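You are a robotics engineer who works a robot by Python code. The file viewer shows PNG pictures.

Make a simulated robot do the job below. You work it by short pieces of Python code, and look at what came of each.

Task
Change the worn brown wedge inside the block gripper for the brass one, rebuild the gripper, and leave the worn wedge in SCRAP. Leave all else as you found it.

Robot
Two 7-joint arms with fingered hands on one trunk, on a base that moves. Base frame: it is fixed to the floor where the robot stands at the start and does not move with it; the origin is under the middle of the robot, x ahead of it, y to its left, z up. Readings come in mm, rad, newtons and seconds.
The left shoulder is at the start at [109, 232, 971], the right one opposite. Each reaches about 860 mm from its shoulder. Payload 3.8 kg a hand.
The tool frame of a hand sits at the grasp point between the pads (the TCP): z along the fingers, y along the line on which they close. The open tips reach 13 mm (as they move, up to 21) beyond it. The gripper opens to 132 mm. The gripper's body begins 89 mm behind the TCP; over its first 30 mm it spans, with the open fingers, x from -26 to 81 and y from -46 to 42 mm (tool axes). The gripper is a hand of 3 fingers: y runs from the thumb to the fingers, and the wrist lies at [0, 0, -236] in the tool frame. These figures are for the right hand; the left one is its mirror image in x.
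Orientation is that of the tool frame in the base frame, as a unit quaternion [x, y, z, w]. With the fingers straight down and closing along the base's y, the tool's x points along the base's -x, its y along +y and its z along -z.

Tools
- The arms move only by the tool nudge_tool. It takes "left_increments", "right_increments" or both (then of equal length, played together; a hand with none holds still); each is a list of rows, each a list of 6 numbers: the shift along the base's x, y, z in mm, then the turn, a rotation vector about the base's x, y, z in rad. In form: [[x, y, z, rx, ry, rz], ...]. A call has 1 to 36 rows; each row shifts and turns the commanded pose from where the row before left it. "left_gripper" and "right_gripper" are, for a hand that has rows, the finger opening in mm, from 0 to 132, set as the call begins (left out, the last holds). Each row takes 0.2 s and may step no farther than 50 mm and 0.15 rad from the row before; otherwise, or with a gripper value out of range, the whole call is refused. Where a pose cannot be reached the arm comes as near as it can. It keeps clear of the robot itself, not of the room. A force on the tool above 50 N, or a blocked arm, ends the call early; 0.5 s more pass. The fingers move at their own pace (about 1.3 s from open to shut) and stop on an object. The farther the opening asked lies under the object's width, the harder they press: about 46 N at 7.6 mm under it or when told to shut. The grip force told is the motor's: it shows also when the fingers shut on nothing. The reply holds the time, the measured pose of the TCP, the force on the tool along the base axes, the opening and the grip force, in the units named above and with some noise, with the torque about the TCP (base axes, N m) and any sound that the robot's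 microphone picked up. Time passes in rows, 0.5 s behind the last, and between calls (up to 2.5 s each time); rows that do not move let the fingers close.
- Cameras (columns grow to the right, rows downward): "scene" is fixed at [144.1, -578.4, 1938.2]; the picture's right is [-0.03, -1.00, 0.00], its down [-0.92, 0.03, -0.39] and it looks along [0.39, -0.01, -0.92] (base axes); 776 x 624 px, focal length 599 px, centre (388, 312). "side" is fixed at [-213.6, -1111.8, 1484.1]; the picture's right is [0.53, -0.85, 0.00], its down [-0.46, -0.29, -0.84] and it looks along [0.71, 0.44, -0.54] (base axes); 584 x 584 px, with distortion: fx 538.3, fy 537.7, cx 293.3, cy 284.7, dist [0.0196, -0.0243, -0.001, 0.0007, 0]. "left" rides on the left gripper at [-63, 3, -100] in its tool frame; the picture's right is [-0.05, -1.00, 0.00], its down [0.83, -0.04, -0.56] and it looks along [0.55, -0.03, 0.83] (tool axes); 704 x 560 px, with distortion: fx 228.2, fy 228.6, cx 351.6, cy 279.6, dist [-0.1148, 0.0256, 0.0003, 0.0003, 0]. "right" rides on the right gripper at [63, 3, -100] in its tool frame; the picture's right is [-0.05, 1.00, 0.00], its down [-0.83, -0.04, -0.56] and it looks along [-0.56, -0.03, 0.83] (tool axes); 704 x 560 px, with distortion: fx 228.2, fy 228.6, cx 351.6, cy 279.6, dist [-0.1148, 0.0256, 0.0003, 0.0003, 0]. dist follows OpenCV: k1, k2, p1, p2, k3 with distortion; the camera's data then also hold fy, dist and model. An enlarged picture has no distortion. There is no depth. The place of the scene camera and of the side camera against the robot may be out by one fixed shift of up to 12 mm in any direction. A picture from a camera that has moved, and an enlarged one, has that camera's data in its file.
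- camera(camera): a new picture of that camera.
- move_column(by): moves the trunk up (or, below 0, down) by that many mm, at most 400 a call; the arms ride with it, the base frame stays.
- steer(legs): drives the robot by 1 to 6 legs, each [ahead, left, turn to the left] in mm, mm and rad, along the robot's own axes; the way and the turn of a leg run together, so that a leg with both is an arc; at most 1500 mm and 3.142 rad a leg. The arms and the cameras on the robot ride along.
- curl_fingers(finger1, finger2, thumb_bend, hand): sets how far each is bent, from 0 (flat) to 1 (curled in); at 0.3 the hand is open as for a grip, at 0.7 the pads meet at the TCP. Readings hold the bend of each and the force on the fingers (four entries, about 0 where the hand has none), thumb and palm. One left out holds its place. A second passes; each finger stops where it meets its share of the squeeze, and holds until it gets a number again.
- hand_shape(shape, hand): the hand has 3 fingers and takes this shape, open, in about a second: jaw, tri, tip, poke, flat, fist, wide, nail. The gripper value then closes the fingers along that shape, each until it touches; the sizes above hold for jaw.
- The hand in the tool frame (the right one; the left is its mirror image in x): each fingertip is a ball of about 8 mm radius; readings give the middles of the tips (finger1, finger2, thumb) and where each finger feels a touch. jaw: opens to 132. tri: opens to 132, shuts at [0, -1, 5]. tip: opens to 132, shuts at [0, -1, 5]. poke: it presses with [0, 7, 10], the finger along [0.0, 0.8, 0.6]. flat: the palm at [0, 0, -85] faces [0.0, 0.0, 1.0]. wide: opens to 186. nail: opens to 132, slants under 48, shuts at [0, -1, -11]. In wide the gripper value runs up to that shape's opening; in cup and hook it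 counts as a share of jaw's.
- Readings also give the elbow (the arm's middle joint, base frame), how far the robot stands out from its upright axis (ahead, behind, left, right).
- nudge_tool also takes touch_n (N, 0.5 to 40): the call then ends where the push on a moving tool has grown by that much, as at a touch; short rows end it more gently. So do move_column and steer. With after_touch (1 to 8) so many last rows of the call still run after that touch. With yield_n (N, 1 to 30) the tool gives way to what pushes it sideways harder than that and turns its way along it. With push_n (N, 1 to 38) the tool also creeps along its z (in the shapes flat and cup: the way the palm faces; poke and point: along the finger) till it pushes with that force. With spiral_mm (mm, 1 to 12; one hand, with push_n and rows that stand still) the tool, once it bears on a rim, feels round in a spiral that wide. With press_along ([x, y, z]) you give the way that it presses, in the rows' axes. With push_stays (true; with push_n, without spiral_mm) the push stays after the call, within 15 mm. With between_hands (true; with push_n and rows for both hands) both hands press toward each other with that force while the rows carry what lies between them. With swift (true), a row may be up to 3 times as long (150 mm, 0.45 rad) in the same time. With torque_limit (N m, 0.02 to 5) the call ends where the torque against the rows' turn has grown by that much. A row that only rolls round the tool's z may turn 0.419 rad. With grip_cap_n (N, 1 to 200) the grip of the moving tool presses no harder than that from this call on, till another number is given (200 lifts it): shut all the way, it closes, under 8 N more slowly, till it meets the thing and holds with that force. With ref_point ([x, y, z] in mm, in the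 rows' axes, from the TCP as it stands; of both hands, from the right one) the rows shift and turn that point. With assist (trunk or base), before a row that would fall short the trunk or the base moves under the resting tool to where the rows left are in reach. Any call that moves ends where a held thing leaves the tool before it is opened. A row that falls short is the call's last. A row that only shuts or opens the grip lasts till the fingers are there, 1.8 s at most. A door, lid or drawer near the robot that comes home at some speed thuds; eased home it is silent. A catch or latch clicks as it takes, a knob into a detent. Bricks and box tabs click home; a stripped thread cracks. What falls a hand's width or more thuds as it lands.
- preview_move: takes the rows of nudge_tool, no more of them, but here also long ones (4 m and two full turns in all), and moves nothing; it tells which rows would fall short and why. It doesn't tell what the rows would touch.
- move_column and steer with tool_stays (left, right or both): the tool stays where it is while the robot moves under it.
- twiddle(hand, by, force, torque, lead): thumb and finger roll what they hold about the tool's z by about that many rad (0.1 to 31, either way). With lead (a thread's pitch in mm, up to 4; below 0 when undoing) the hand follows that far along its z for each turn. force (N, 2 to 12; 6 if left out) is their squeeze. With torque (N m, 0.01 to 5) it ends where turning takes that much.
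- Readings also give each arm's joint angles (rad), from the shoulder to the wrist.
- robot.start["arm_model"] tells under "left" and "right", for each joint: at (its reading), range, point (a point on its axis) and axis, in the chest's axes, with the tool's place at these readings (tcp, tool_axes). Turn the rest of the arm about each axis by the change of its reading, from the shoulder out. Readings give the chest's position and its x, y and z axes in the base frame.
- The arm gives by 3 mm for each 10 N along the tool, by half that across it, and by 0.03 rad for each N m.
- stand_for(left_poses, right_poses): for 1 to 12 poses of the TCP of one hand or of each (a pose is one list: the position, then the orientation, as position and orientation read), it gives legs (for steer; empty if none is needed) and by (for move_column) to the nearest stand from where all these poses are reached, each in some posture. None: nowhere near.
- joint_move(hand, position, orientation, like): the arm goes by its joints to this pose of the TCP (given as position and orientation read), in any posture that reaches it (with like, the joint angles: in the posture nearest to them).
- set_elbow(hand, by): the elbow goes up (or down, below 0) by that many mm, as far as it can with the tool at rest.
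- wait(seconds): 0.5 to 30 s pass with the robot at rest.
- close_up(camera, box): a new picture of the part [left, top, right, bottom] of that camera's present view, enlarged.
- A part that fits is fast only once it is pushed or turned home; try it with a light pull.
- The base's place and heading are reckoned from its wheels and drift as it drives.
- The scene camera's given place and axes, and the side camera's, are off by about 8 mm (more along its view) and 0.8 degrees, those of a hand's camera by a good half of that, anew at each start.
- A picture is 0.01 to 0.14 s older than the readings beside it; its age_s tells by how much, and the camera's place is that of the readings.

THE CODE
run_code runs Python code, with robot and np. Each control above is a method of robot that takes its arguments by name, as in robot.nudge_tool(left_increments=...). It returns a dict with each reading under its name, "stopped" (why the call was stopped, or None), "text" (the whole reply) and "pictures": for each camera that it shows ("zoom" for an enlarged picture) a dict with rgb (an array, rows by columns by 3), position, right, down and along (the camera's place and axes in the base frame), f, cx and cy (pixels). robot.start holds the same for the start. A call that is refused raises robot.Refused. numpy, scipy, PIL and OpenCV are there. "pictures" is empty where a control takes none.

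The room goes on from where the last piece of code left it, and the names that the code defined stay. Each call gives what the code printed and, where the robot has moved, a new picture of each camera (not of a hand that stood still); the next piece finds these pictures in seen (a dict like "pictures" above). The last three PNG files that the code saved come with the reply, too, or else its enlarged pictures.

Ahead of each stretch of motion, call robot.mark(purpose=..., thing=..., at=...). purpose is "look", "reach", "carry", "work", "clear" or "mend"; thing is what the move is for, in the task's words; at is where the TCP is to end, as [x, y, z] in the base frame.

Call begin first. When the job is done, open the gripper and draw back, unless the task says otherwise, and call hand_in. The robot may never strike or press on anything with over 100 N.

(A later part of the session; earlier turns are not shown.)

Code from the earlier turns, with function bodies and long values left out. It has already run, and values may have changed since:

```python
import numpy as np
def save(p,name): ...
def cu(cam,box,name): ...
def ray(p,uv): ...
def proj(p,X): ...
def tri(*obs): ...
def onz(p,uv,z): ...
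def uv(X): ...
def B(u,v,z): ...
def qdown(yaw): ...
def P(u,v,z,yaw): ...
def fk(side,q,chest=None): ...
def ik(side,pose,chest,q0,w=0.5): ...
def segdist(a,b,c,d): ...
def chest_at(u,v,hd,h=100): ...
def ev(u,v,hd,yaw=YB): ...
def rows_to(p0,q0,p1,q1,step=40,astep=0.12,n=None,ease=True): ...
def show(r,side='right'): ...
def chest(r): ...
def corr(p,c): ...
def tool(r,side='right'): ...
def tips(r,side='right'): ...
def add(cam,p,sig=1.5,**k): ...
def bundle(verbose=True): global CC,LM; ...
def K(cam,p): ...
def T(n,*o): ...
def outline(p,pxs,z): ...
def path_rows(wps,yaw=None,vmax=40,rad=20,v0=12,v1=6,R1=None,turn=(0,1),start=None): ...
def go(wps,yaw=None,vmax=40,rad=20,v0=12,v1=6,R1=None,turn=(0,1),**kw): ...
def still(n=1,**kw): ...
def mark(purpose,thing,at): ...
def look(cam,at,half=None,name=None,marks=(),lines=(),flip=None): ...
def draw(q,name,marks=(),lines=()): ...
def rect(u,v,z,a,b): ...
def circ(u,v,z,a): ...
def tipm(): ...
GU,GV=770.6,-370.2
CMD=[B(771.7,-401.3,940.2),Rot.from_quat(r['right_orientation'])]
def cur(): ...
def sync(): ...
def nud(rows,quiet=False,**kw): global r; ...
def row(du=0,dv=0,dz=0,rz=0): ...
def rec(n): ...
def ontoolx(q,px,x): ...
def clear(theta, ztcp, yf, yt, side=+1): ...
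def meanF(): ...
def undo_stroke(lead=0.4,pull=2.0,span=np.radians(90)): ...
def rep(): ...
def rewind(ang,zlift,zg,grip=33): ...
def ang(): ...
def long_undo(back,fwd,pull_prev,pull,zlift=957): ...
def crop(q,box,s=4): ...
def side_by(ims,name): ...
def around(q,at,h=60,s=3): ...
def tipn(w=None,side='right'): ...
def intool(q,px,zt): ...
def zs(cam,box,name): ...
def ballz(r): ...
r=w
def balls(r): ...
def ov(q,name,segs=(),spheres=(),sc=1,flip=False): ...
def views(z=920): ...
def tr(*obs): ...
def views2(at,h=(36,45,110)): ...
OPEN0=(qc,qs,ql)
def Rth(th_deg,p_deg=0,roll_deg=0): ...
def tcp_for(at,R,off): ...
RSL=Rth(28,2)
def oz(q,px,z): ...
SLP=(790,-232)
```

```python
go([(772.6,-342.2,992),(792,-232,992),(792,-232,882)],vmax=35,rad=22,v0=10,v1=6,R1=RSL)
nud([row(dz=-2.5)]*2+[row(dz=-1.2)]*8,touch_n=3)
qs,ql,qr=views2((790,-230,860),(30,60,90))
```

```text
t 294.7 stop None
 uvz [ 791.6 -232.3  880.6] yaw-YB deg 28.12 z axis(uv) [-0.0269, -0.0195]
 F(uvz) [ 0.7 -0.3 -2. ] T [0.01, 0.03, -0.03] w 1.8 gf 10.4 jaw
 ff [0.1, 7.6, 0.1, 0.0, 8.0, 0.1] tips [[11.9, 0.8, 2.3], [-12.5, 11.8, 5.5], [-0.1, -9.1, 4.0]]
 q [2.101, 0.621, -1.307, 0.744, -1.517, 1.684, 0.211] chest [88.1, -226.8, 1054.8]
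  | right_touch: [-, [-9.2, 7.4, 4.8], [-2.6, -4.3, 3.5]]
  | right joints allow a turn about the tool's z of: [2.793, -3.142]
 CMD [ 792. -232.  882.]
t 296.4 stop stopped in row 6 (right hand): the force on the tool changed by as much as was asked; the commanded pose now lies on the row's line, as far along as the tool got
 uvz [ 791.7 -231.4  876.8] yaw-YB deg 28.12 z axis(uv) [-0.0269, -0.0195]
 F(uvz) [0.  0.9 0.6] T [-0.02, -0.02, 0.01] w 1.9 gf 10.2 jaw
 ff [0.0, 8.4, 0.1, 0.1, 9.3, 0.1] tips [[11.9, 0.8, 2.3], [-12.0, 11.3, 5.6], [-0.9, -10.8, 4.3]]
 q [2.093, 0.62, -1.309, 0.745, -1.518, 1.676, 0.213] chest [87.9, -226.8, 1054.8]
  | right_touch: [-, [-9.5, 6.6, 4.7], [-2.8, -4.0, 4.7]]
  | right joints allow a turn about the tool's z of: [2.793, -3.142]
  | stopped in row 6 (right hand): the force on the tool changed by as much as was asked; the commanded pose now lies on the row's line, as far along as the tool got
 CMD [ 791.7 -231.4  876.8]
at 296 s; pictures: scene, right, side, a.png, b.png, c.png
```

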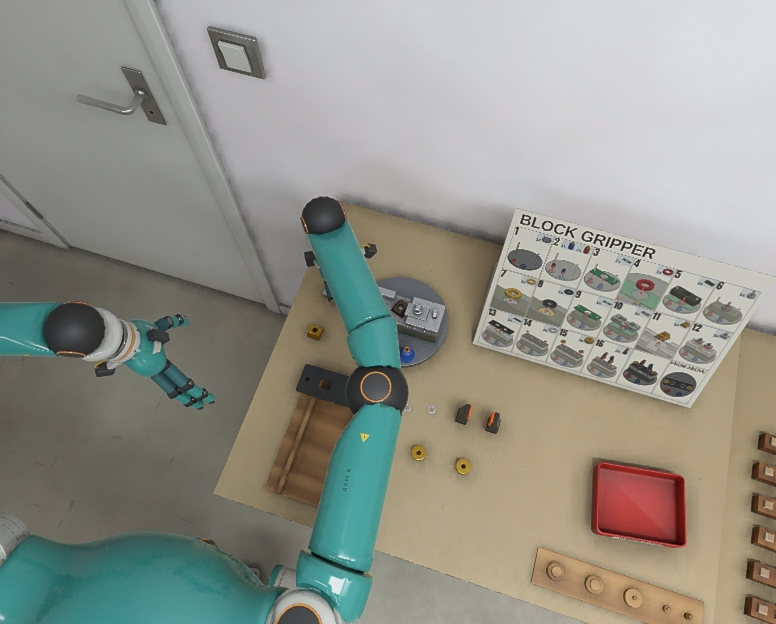

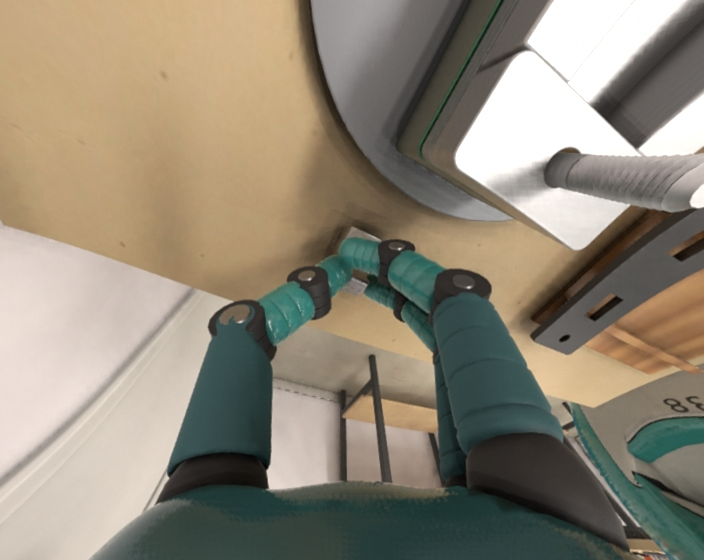

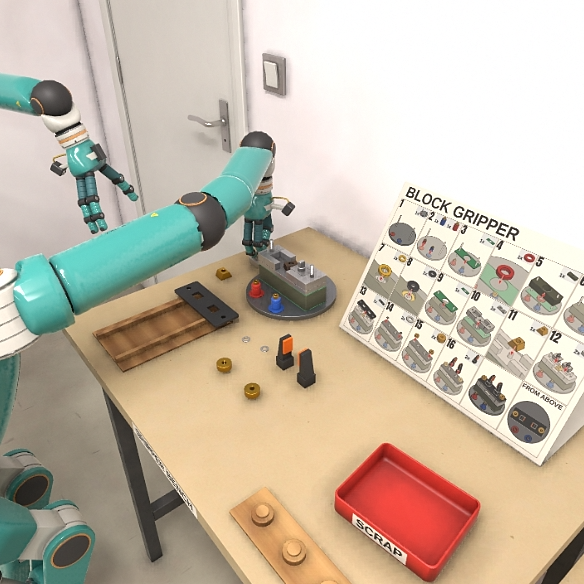

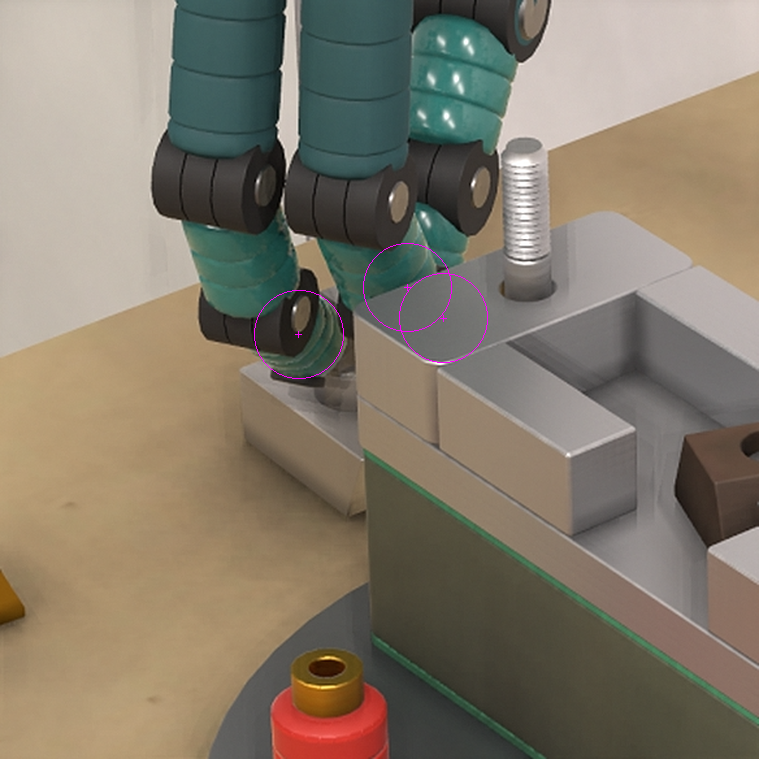

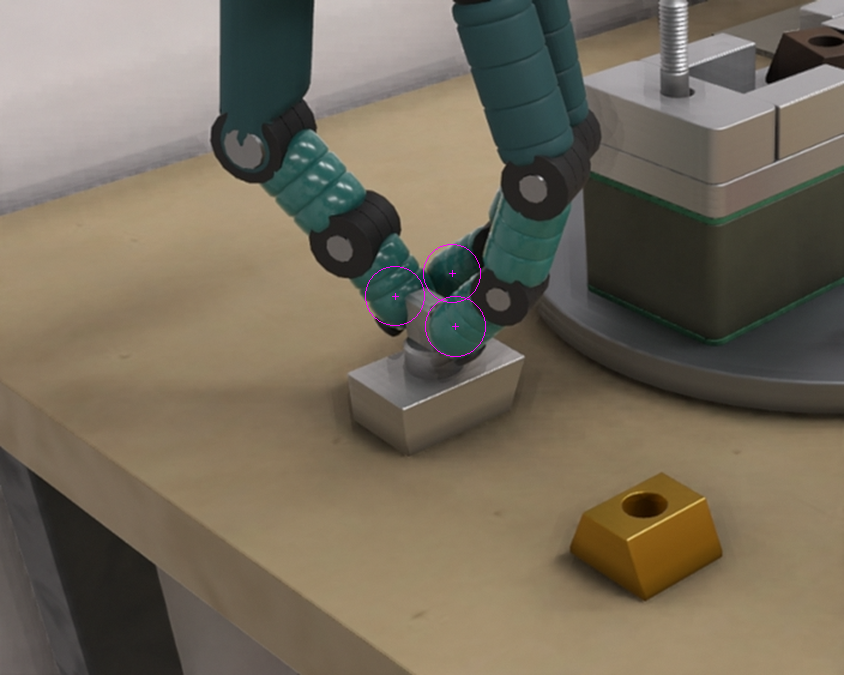

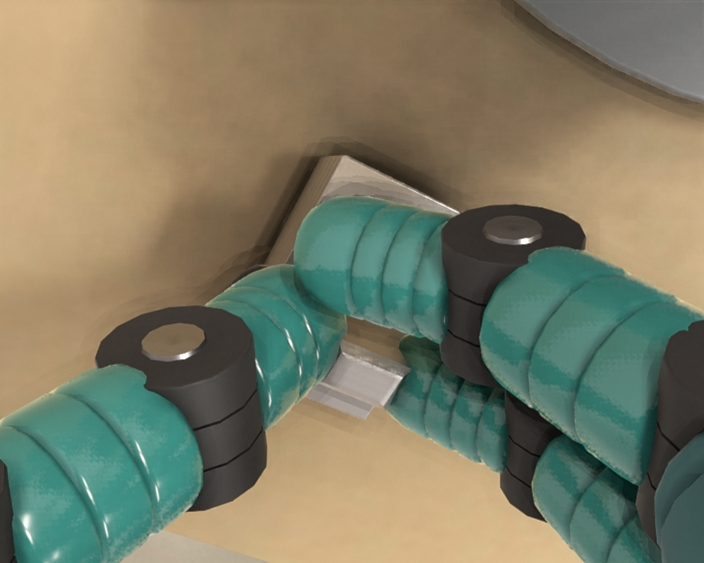

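```python
rec('sL_put')
mark('clear','left slider',(791.7,-231.4,900))
nud([row(dz=-0.5),row()],grip=26,quiet=True)
print(ballz(r))
rec('sL_rel')
qL=look('left',(790,-230,860),50,'b.png'); qLr=look('right',(790,-230,865),70,'a.png')
RSR=Rth(-28,2)
tR=tcp_for((769.6,-404.5,933),RSR,[6,0.3,4.4]); print(tR)
mark('reach','right slider',tuple(tR))
go([(791.7,-231.4,975),(tR[0],tR[1],985),(tR[0],tR[1],958)],vmax=40,rad=25,R1=RSR,turn=(0.25,0.95))
qr=look('right',(770,-404,930),90,'c.png')
```

```text
[[ 779.5 -251.4  870.5]
 [ 767.  -229.8  870.3]
 [ 811.4 -220.1  870.2]]
[ 772.8 -399.4  937.4]
t 300.7 stop None
 uvz [ 773.2 -399.6  957.6] yaw-YB deg -27.84 z axis(uv) [-0.0315, 0.0151]
 F(uvz) [ 0.4  1.  -0.6] T [0.0, -0.01, 0.01] w 26.2 gf 0.1 jaw
 ff [0.1, 0.1, 0.0, 0.0, 0.1, 0.1] tips [[12.6, 20.8, 4.9], [-12.4, 21.6, 5.1], [0.0, -22.1, 3.8]]
 q [2.103, 1.087, -1.257, 1.063, -1.435, 1.798, 1.075] chest [87.9, -226.8, 1054.8]
  | right joints allow a turn about the tool's z of: [1.92, -4.014]
 CMD [ 772.8 -399.4  958. ]
at 301 s; pictures: scene, right, side, b.png, a.png, c.png
```

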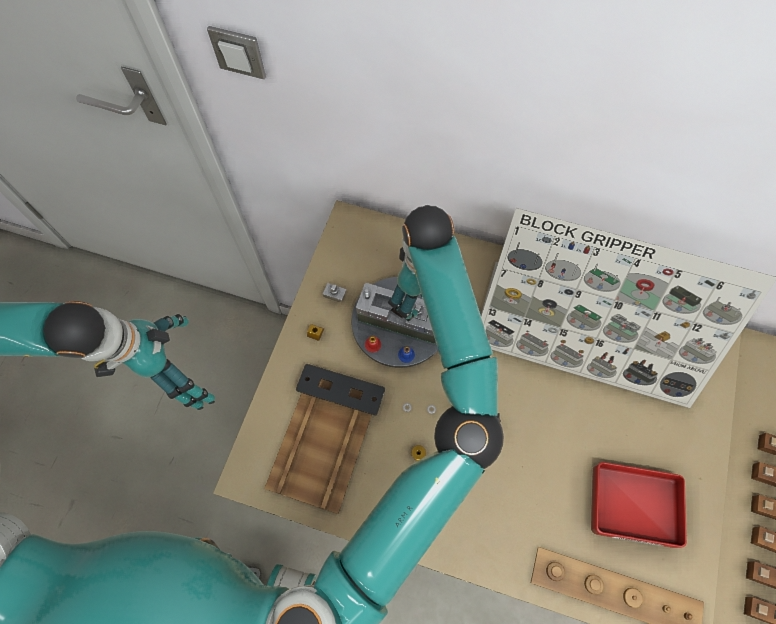

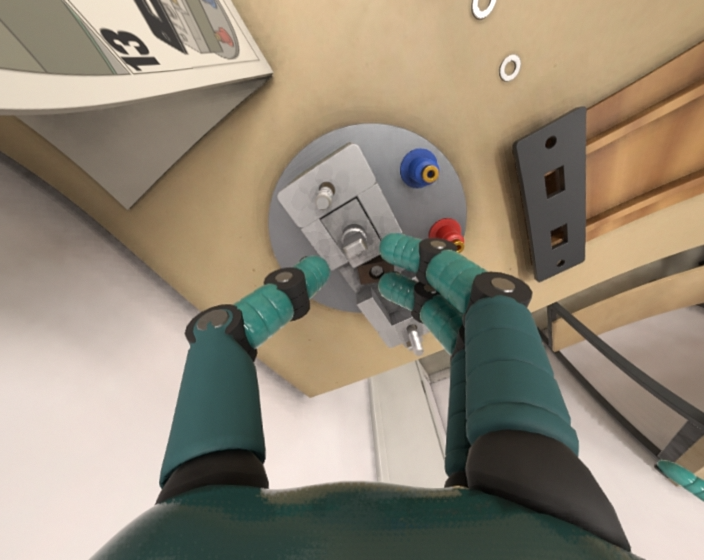

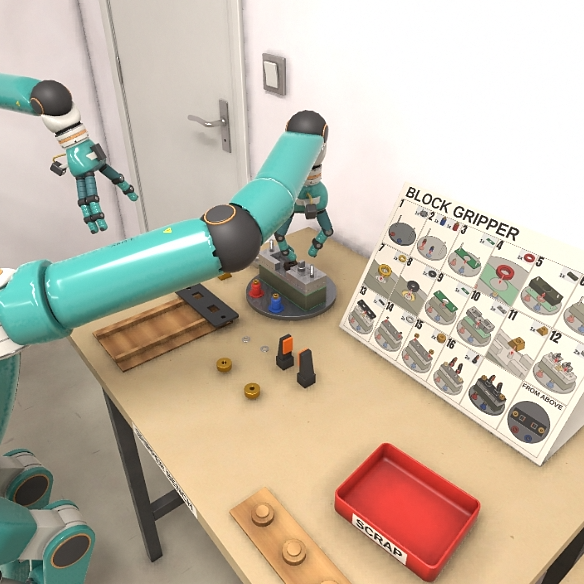

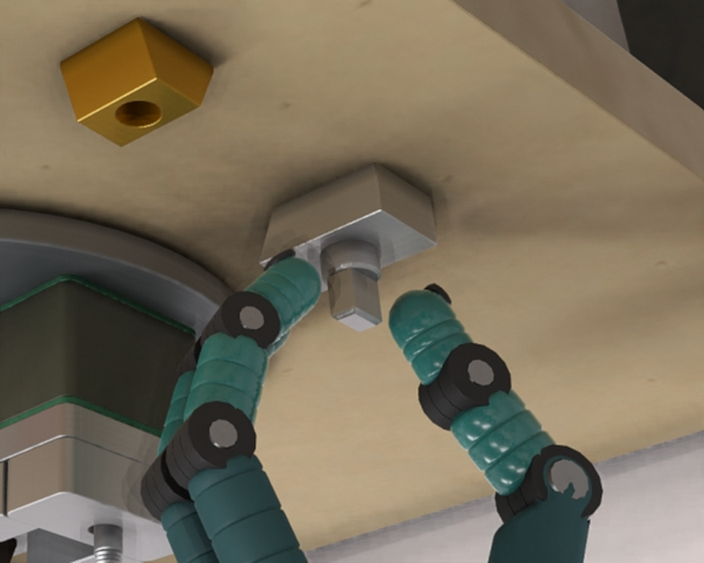

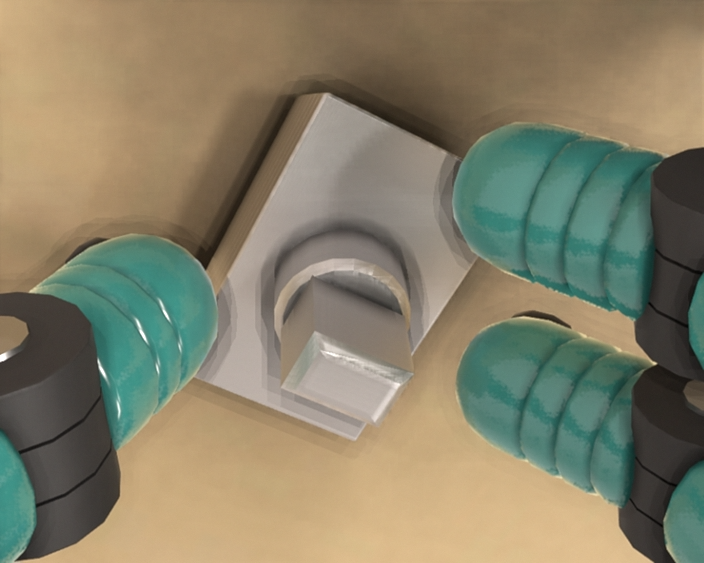

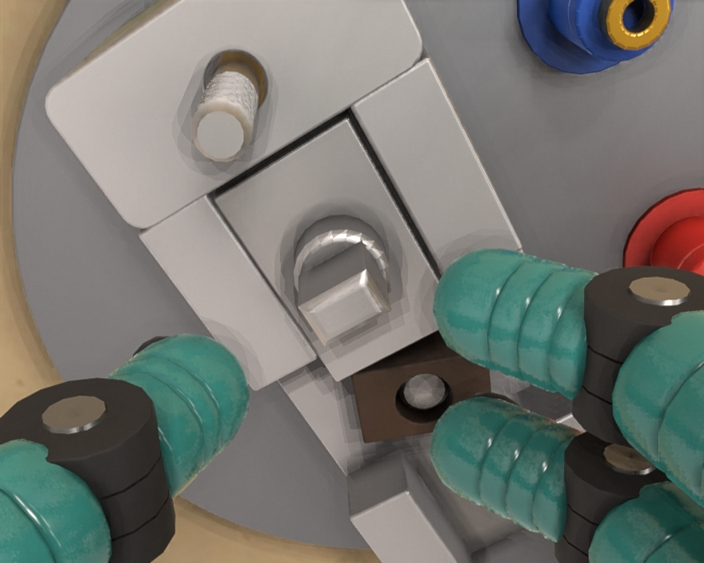

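```python
pt=oz(qr,(345,307),938.2); print('post',pt,'stud',oz(qr,(221,135),945))
for nm,px in dict(bo=(215,196),fo=(347,119),bi=(335,380)).items(): print(nm,oz(qr,px,917.3))
meas=uv(np.array(r['right_position'])); off=meas-uv(CMD[0])
tR=tcp_for((pt[0]+0.3,pt[1]-0.5,933),RSR,[6,0.3,4.4]); print(tR,off)
if np.hypot(pt[0]-769.6,pt[1]+404)<2.5:
    go([(tR[0]-0.5*off[0],tR[1]-0.5*off[1],937.6)],vmax=10,v0=6,v1=3,R1=RSR)
    print(ballz(r))
    nud([row()]*4,grip=0,grip_cap_n=10)
    print(ballz(r))
    qs,ql,qr=views2((770,-404,930),(30,40,80))
```

```text
post [ 770.4 -405.2  938.2] stud [ 770.6 -437.2  945. ]
bo [ 783.  -424.9  917.3]
fo [ 758.  -424.4  917.3]
bi [ 783.7 -384.1  917.3]
[ 773.9 -400.6  937.4] [ 0.4 -0.2 -0.4]
t 301.9 stop None
 uvz [ 775.6 -401.6  937.1] yaw-YB deg -27.73 z axis(uv) [-0.0289, 0.0121]
 F(uvz) [0.4 0.6 0.1] T [0.03, -0.01, 0.0] w 26.2 gf 0.0 jaw
 ff [0.0, 0.0, 0.0, 0.0, 0.1, 0.1] tips [[12.6, 20.8, 4.9], [-12.4, 21.6, 5.1], [0.0, -22.1, 3.8]]
 q [2.065, 1.093, -1.258, 1.089, -1.442, 1.759, 1.08] chest [88.0, -226.7, 1054.8]
  | right joints allow a turn about the tool's z of: [1.92, -4.014]
 CMD [ 773.7 -400.5  937.6]
[[ 751.2 -403.   932.9]
 [ 762.1 -380.5  932.6]
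 [ 795.  -411.8  932.6]]
t 304.0 stop None
 uvz [ 775.8 -401.7  937.1] yaw-YB deg -27.84 z axis(uv) [-0.0287, 0.0149]
 F(uvz) [0.6 0.  0.7] T [0.0, 0.02, 0.04] w 4.0 gf 9.4 jaw
 ff [5.4, 0.1, 0.0, 0.1, 6.9, 0.0] tips [[11.7, 13.2, 4.6], [-12.1, 2.6, 3.6], [0.0, -6.4, 3.4]]
 q [2.065, 1.093, -1.258, 1.087, -1.442, 1.759, 1.08] chest [88.0, -226.8, 1054.8]
  | left_mean force: [0.07, -0.17, -0.04]
  | right_mean force: [0.02, -0.23, 0.15]
  | right_touch: [[9.2, 9.2, 5.6], -, [1.9, -0.7, 3.2]]
  | right joints allow a turn about the tool's z of: [1.92, -4.014]
 CMD [ 773.7 -400.5  937.6]
[[ 758.5 -405.8  932.9]
 [ 779.  -389.8  933.6]
 [ 781.3 -404.7  933.5]]
at 304 s; pictures: scene, right, side, a.png, b.png, c.png
```

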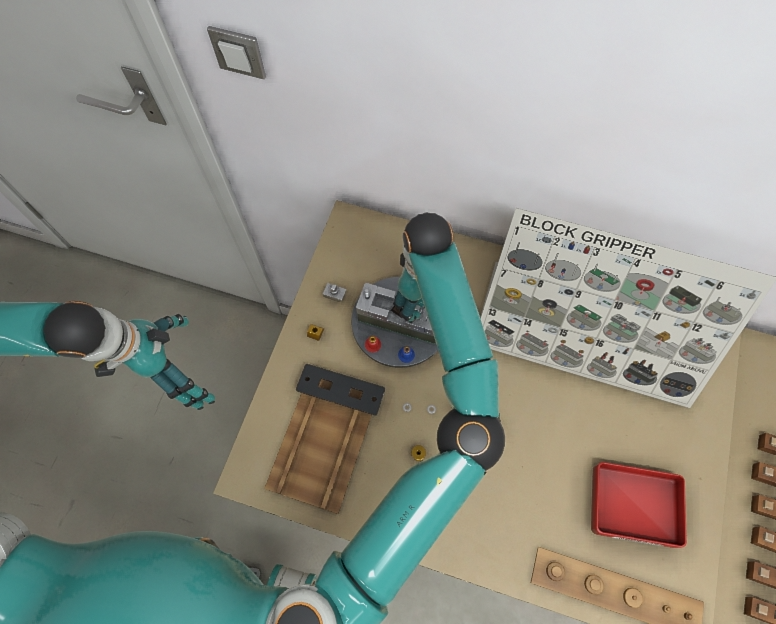

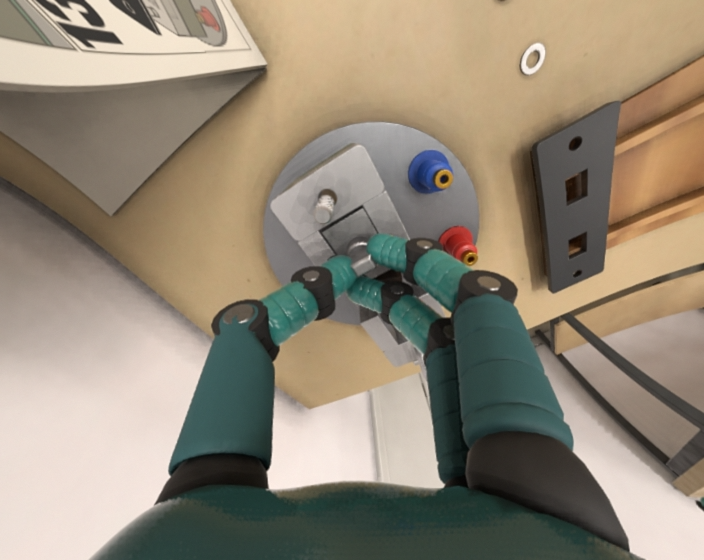

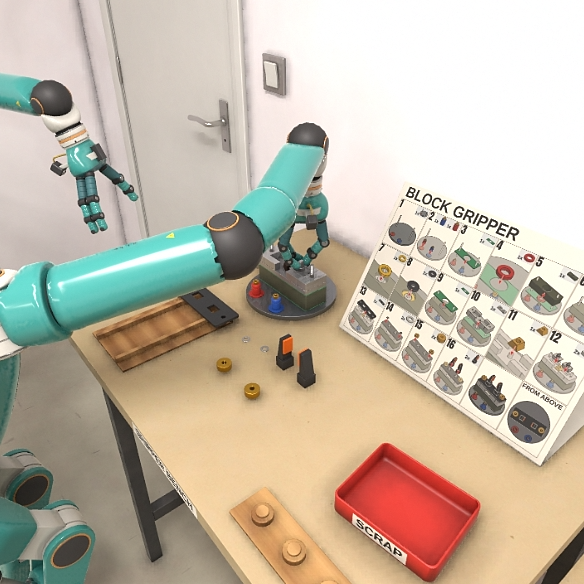

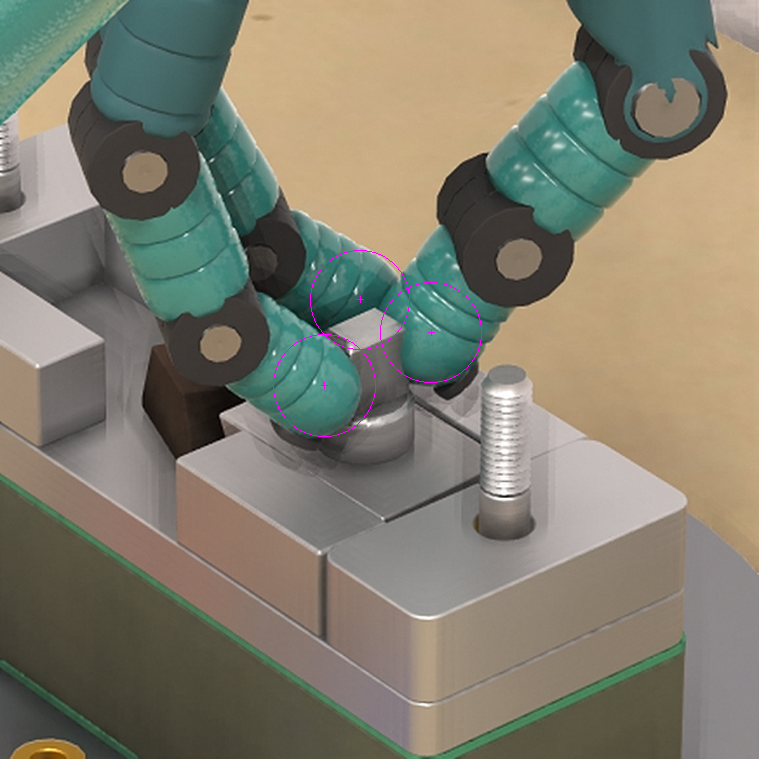

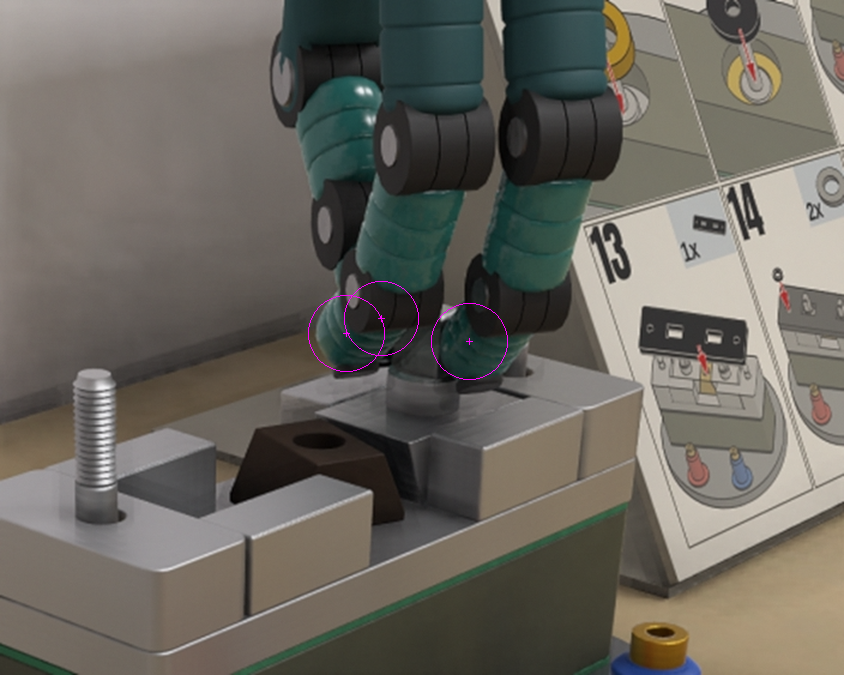

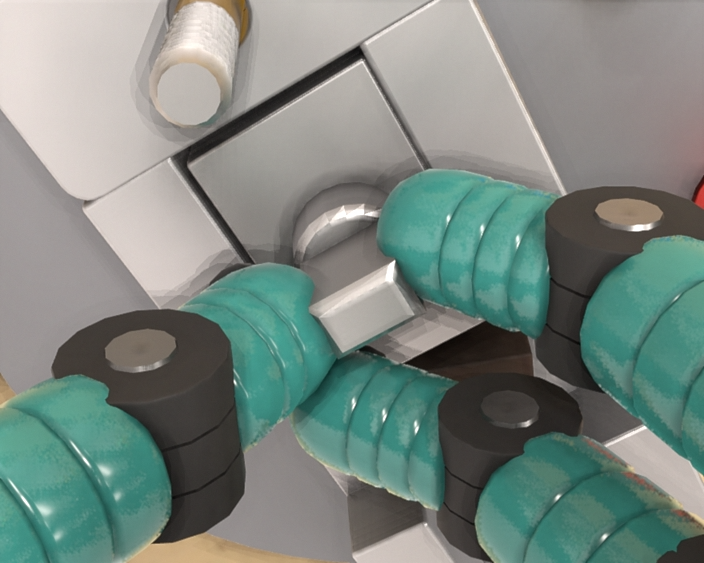

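```python
rec('sR_grasp')
mark('carry','right slider',(692,-492,875))
nud([row(dz=2),row(dz=3),row(dz=4),row(dz=5),row(dz=6),row(dz=6)])
qs=look('side',(770,-404,935),30,'a.png'); ql=look('left',(770,-404,935),40,'b.png')
rec('sR_lift')
if r['stopped'] is None and r['right_finger forces'][0]>3:
    c=uv(CMD[0])
    go([(c[0],c[1],972),(725,-425,972),(692,-492,935),(692,-492,884)],vmax=30,rad=18,v0=8,v1=6,R1=RSR)
    nud([row(dz=-2.5)]*2+[row(dz=-1.2)]*8,touch_n=3)
    qs=look('side',(692,-492,860),36,'c.png')
```

```text
t 305.6 stop None
 uvz [ 774.9 -401.   963.3] yaw-YB deg -27.62 z axis(uv) [-0.0287, 0.0149]
 F(uvz) [ 0.2 -0.9 -1.6] T [-0.01, 0.0, -0.03] w 3.6 gf 9.6 jaw
 ff [5.7, 0.0, 0.1, 0.0, 6.6, 0.0] tips [[11.7, 13.2, 4.6], [-12.1, 2.6, 3.6], [0.0, -6.4, 3.4]]
 q [2.112, 1.082, -1.253, 1.044, -1.438, 1.81, 1.063] chest [88.0, -226.7, 1054.8]
  | right_touch: [[8.4, 10.2, 4.8], -, [1.6, -0.7, 3.5]]
  | right joints allow a turn about the tool's z of: [1.92, -4.014]
 CMD [ 773.7 -400.5  963.6]
t 307.7 stop None
 uvz [ 693.2 -492.6  883.3] yaw-YB deg -27.83 z axis(uv) [-0.0282, 0.0206]
 F(uvz) [-0.2 -0.3 -1.3] T [0.02, -0.05, -0.03] w 3.0 gf 10.0 jaw
 ff [6.1, 0.0, 0.0, 0.0, 6.8, 0.0] tips [[11.7, 13.2, 4.6], [-12.1, 2.6, 3.6], [0.0, -6.4, 3.4]]
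 q [1.892, 1.501, -1.278, 1.578, -1.365, 1.59, 1.126] chest [88.9, -226.6, 1053.4]
  | right_touch: [[9.0, 8.1, 4.9], -, [1.7, -1.5, 3.7]]
  | right joints allow a turn about the tool's z of: [1.745, -4.014]
 CMD [ 692. -492.  884.]
t 309.9 stop stopped in row 8 (right hand): the force on the tool changed by as much as was asked; the commanded pose now lies on the row's line, as far along as the tool got
 uvz [ 693.7 -492.6  875.5] yaw-YB deg -27.72 z axis(uv) [-0.0282, 0.0205]
 F(uvz) [ 0.2 -1.2  1.2] T [0.02, 0.01, -0.03] w 3.0 gf 10.1 jaw
 ff [7.3, 0.1, 0.0, 0.0, 8.7, 0.0] tips [[12.3, 13.2, 5.1], [-12.7, 2.1, 3.5], [-0.5, -8.2, 3.3]]
 q [1.873, 1.497, -1.279, 1.58, -1.372, 1.573, 1.126] chest [88.8, -226.4, 1053.4]
  | right_touch: [[8.5, 9.8, 5.3], -, [2.0, -1.3, 3.0]]
  | right joints allow a turn about the tool's z of: [1.745, -4.014]
  | stopped in row 8 (right hand): the force on the tool changed by as much as was asked; the commanded pose now lies on the row's line, as far along as the tool got
 CMD [ 693.7 -492.6  875.5]
at 310 s; pictures: scene, right, side, a.png, b.png, c.png
```

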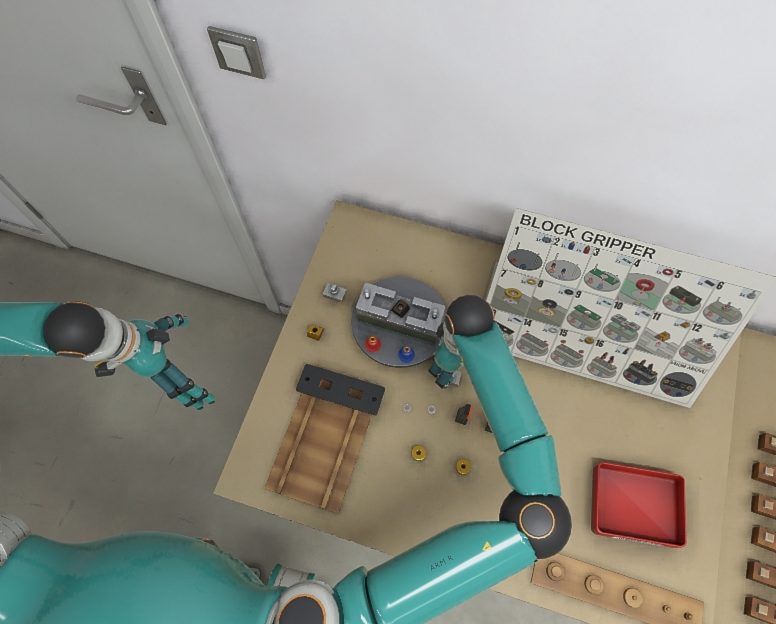

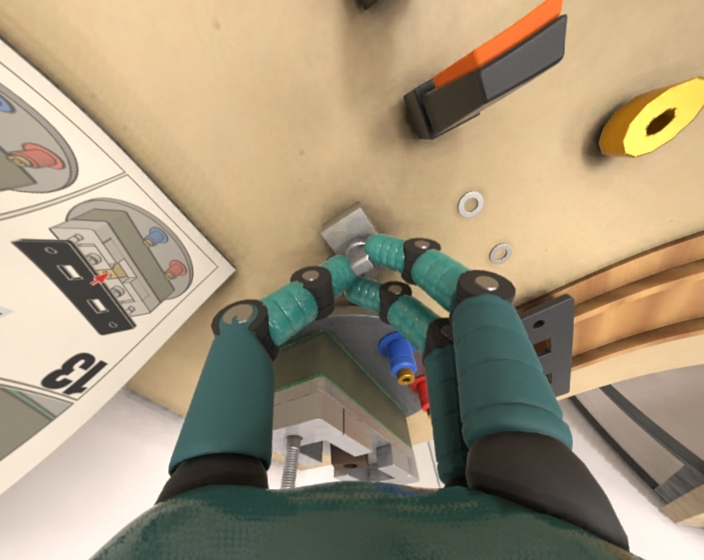

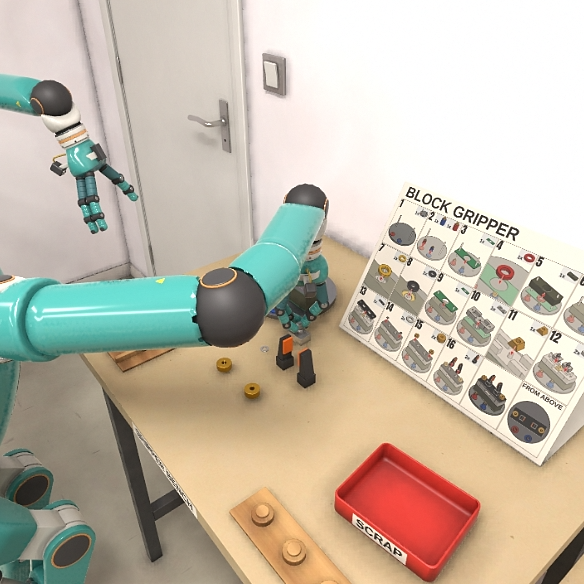

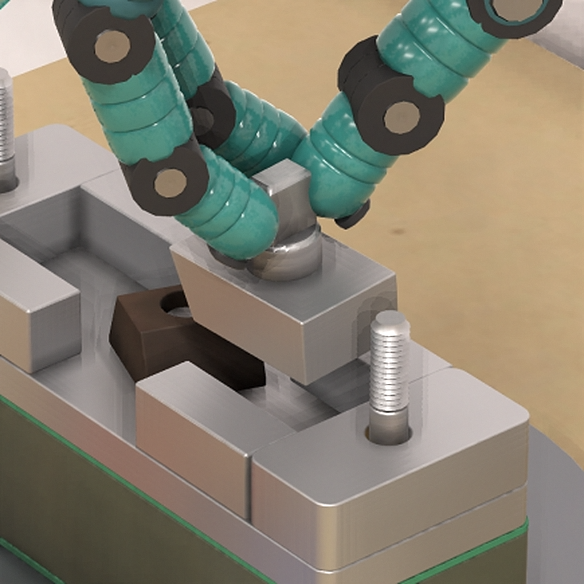

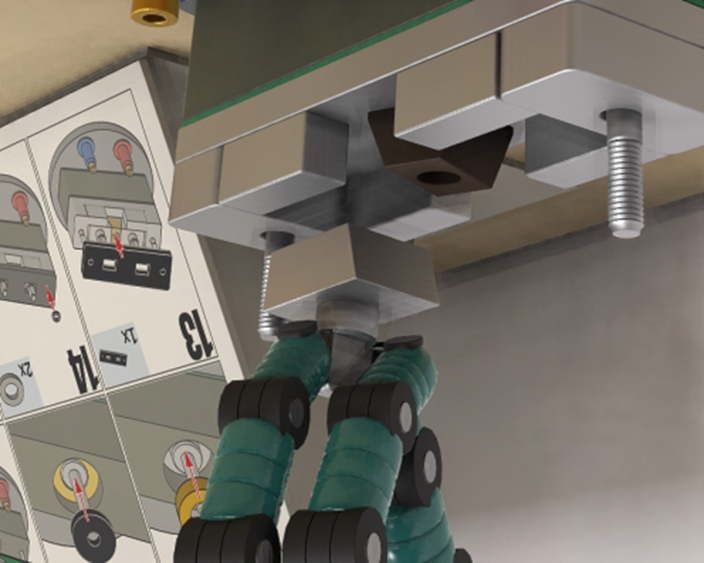

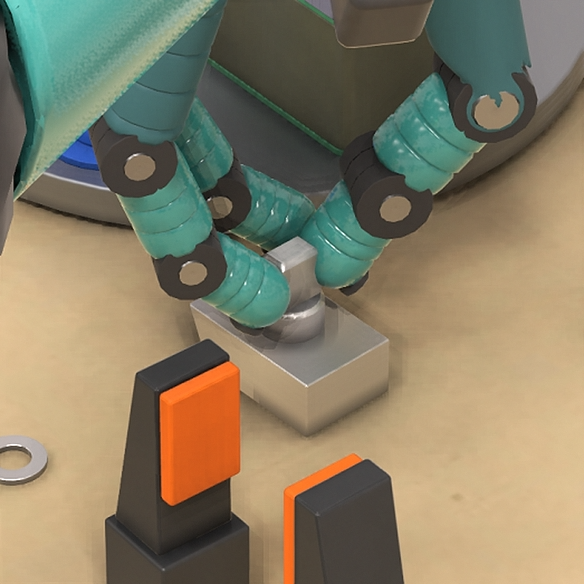

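```python
rec('sR_put')
qc=look('scene',(GU,GV,915),32,'a.png')
mark('clear','right slider',(693.7,-492.6,900))
nud([row(dz=-0.5),row()],grip=26,quiet=True)
rec('sR_rel')
qRr=look('right',(692,-497,865),70,'b.png'); qRs=look('side',(692,-497,860),30,'x.png')
nud([row(dz=6),row(dz=14),row(dz=22)],quiet=True)
RW=Rth(-2.5,1.5)
tW=tcp_for((770.1,-370.6,913.5),RW,[-6,0.3,4.4]); print(tW)
mark('reach','worn brown wedge',tuple(tW))
go([(693.7,-492.6,975),(tW[0],tW[1],978),(tW[0],tW[1],945)],vmax=40,rad=25,v0=20,R1=RW,turn=(0.1,0.9),grip=62)
qr=look('right',(770,-370,915),90,'c.png')
```

```text
[ 770.3 -376.6  917.9]
t 314.3 stop None
 uvz [ 768.9 -376.5  943.1] yaw-YB deg -2.81 z axis(uv) [-0.0236, 0.0052]
 F(uvz) [ 0.1 -0.6  0.4] T [0.0, 0.01, -0.01] w 61.5 gf 0.1 jaw
 ff [0.1, 0.0, 0.0, 0.0, 0.1, 0.1] tips [[12.6, 38.0, 4.6], [-12.6, 39.1, 5.1], [-0.1, -40.2, 4.5]]
 q [2.073, 1.059, -1.218, 1.121, -1.464, 1.791, 0.714] chest [88.9, -226.4, 1053.4]
  | right joints allow a turn about the tool's z of: [2.269, -3.665]
 CMD [ 770.3 -376.6  945. ]
at 314 s; pictures: scene, right, side, b.png, x.png, c.png
```

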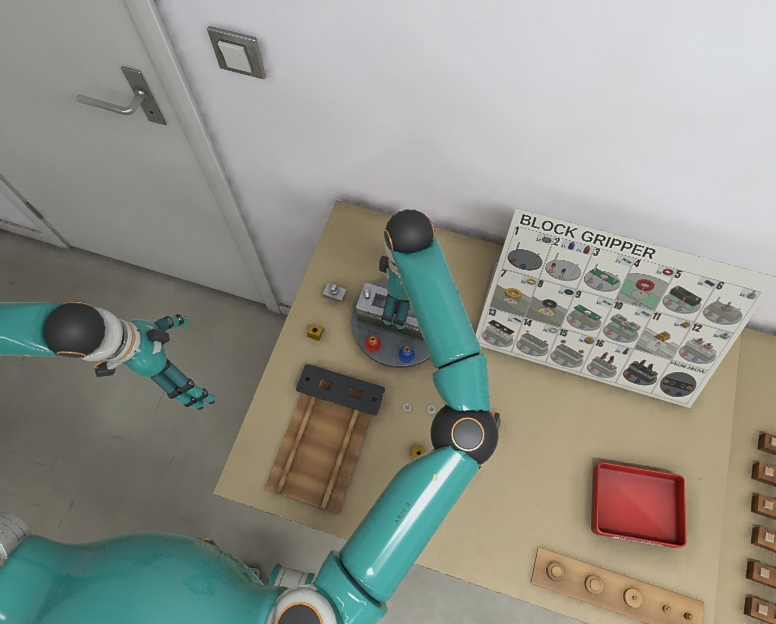

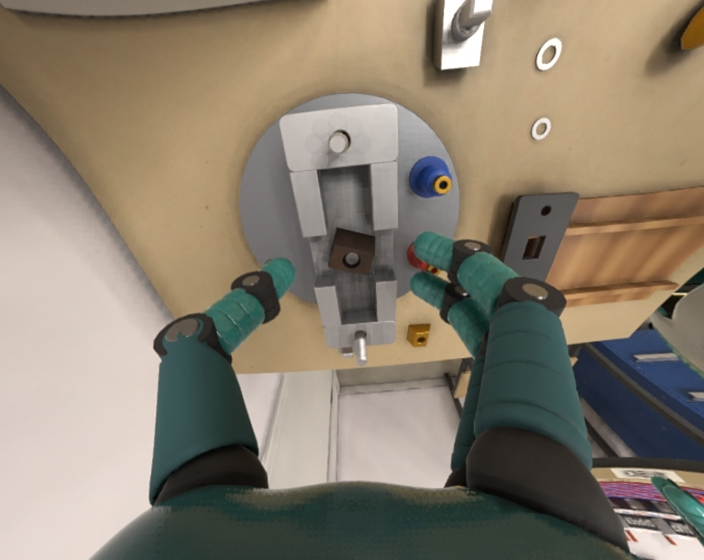

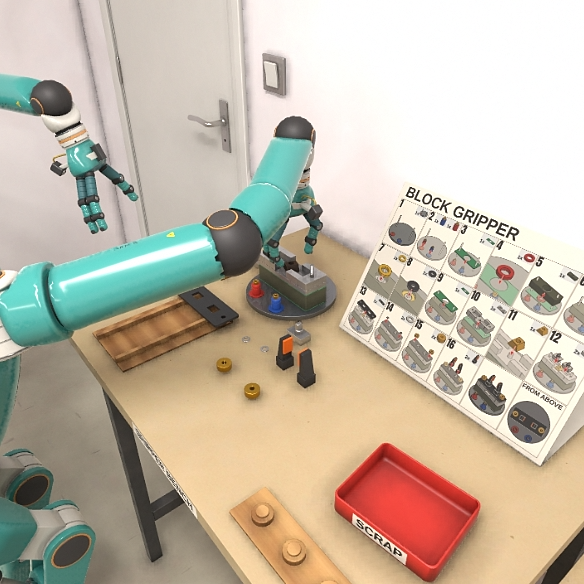

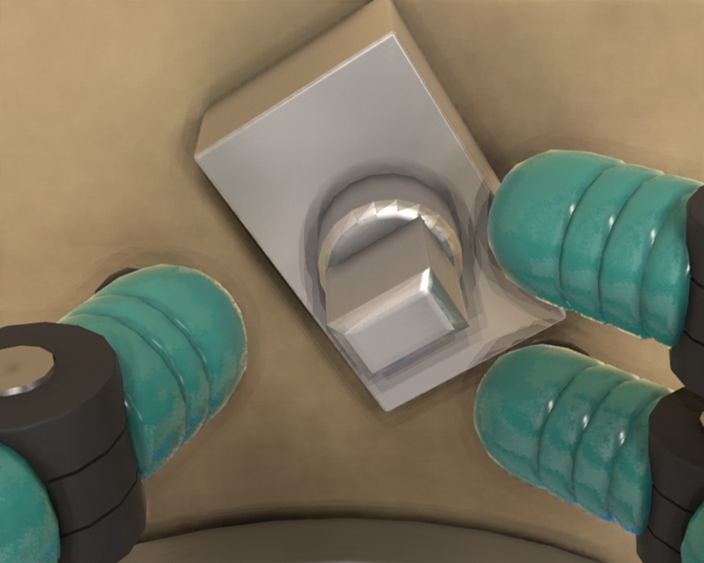

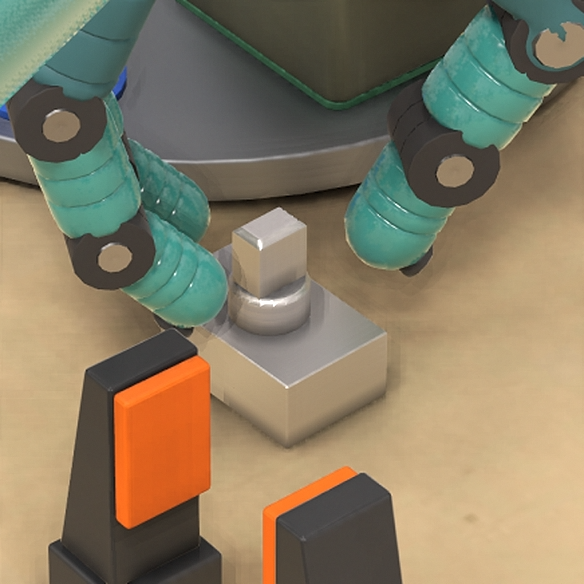

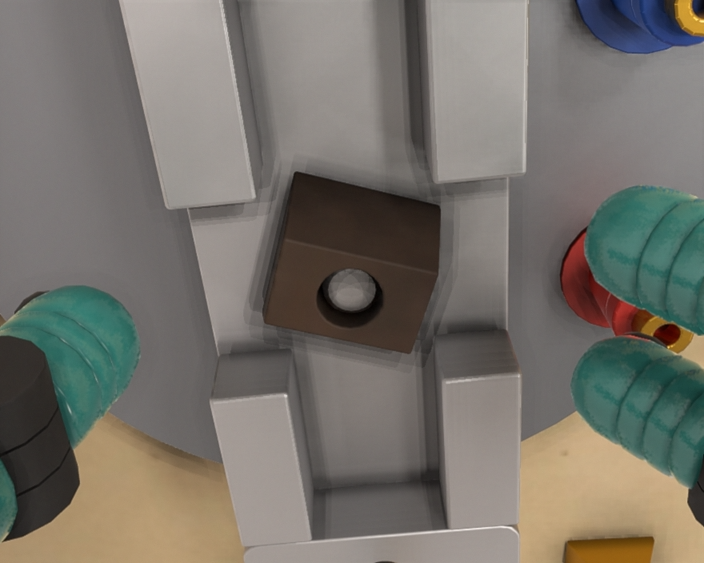

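```python
W_={k:oz(qr,px,917.3) for k,px in dict(BR=(284,239),FR=(439,272),FL=(413,353),BL=(264,321),hole=(350,297)).items()}
print(W_)
d=(W_['BR']-W_['FR'])+(W_['BL']-W_['FL']); print('yaw',np.degrees(np.arctan2(d[1],d[0])), np.linalg.norm(d)/2)
print('base',oz(qr,(294,172),903.3),oz(qr,(441,207),903.3))
for k,px in dict(RBo=(167,208),RBi=(255,201),RFi=(437,181),RFo=(525,174),LBo=(211,400),LBi=(287,394),LFi=(442,379),LFo=(520,374),LeB=(312,538),LeF=(446,529)).items(): print(k,oz(qr,px,917.3))
print('rod',tr((qr,(351,289)),(OPEN0[0],(381,322))))
rec('wedge_over')
```

```text
{'BR': array([ 779.8, -380.9,  917.3]), 'FR': array([ 755.3, -372.5,  917.3]), 'FL': array([ 760.4, -357.2,  917.3]), 'BL': array([ 785.2, -366.3,  917.3]), 'hole': array([ 770.3, -369.4,  917.3])}
yaw -19.543314140738204 26.156930248024167
base [ 778.  -386.7  903.3] [ 753.3 -377.8  903.3]
RBo [ 797.3 -388.   917.3]
RBi [ 783.4 -387.8  917.3]
RFi [ 755.1 -388.2  917.3]
RFo [ 741.5 -387.9  917.3]
LBo [ 797.1 -351.   917.3]
LBi [ 783.4 -350.9  917.3]
LFi [ 755.6 -351.2  917.3]
LFo [ 741.8 -350.8  917.3]
LeB [ 783.1 -315.2  917.3]
LeF [ 756.1 -314.7  917.3]
rod (array([ 769.8, -370.2,  915.5]), [[1.2, -1.6], [-0.9, -2.0]])
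at 314 s; pictures: none, as the robot has not moved
```

```python
go([(770.6,-375.4,918.8)],vmax=10,v0=6,v1=3,R1=RW)
print(ballz(r))
qs,ql,qr=views2((770,-370,912),(30,40,90))
```

```text
t 315.3 stop None
 uvz [ 769.6 -374.5  916.6] yaw-YB deg -2.97 z axis(uv) [-0.0236, 0.0052]
 F(uvz) [-0.1 -0.3  0.5] T [0.02, -0.02, 0.02] w 61.5 gf 0.0 jaw
 ff [0.0, 0.1, 0.0, 0.1, 0.0, 0.1] tips [[12.6, 38.0, 4.6], [-12.6, 39.1, 5.1], [-0.1, -40.2, 4.5]]
 q [2.035, 1.063, -1.251, 1.15, -1.459, 1.726, 0.726] chest [87.8, -226.9, 1055.2]
  | right joints allow a turn about the tool's z of: [2.269, -3.665]
 CMD [ 770.6 -375.4  918.8]
[[ 730.9 -385.1  912.9]
 [ 731.1 -359.9  912.5]
 [ 809.6 -376.5  911.1]]
at 315 s; pictures: scene, right, side, a.png, b.png, c.png
```

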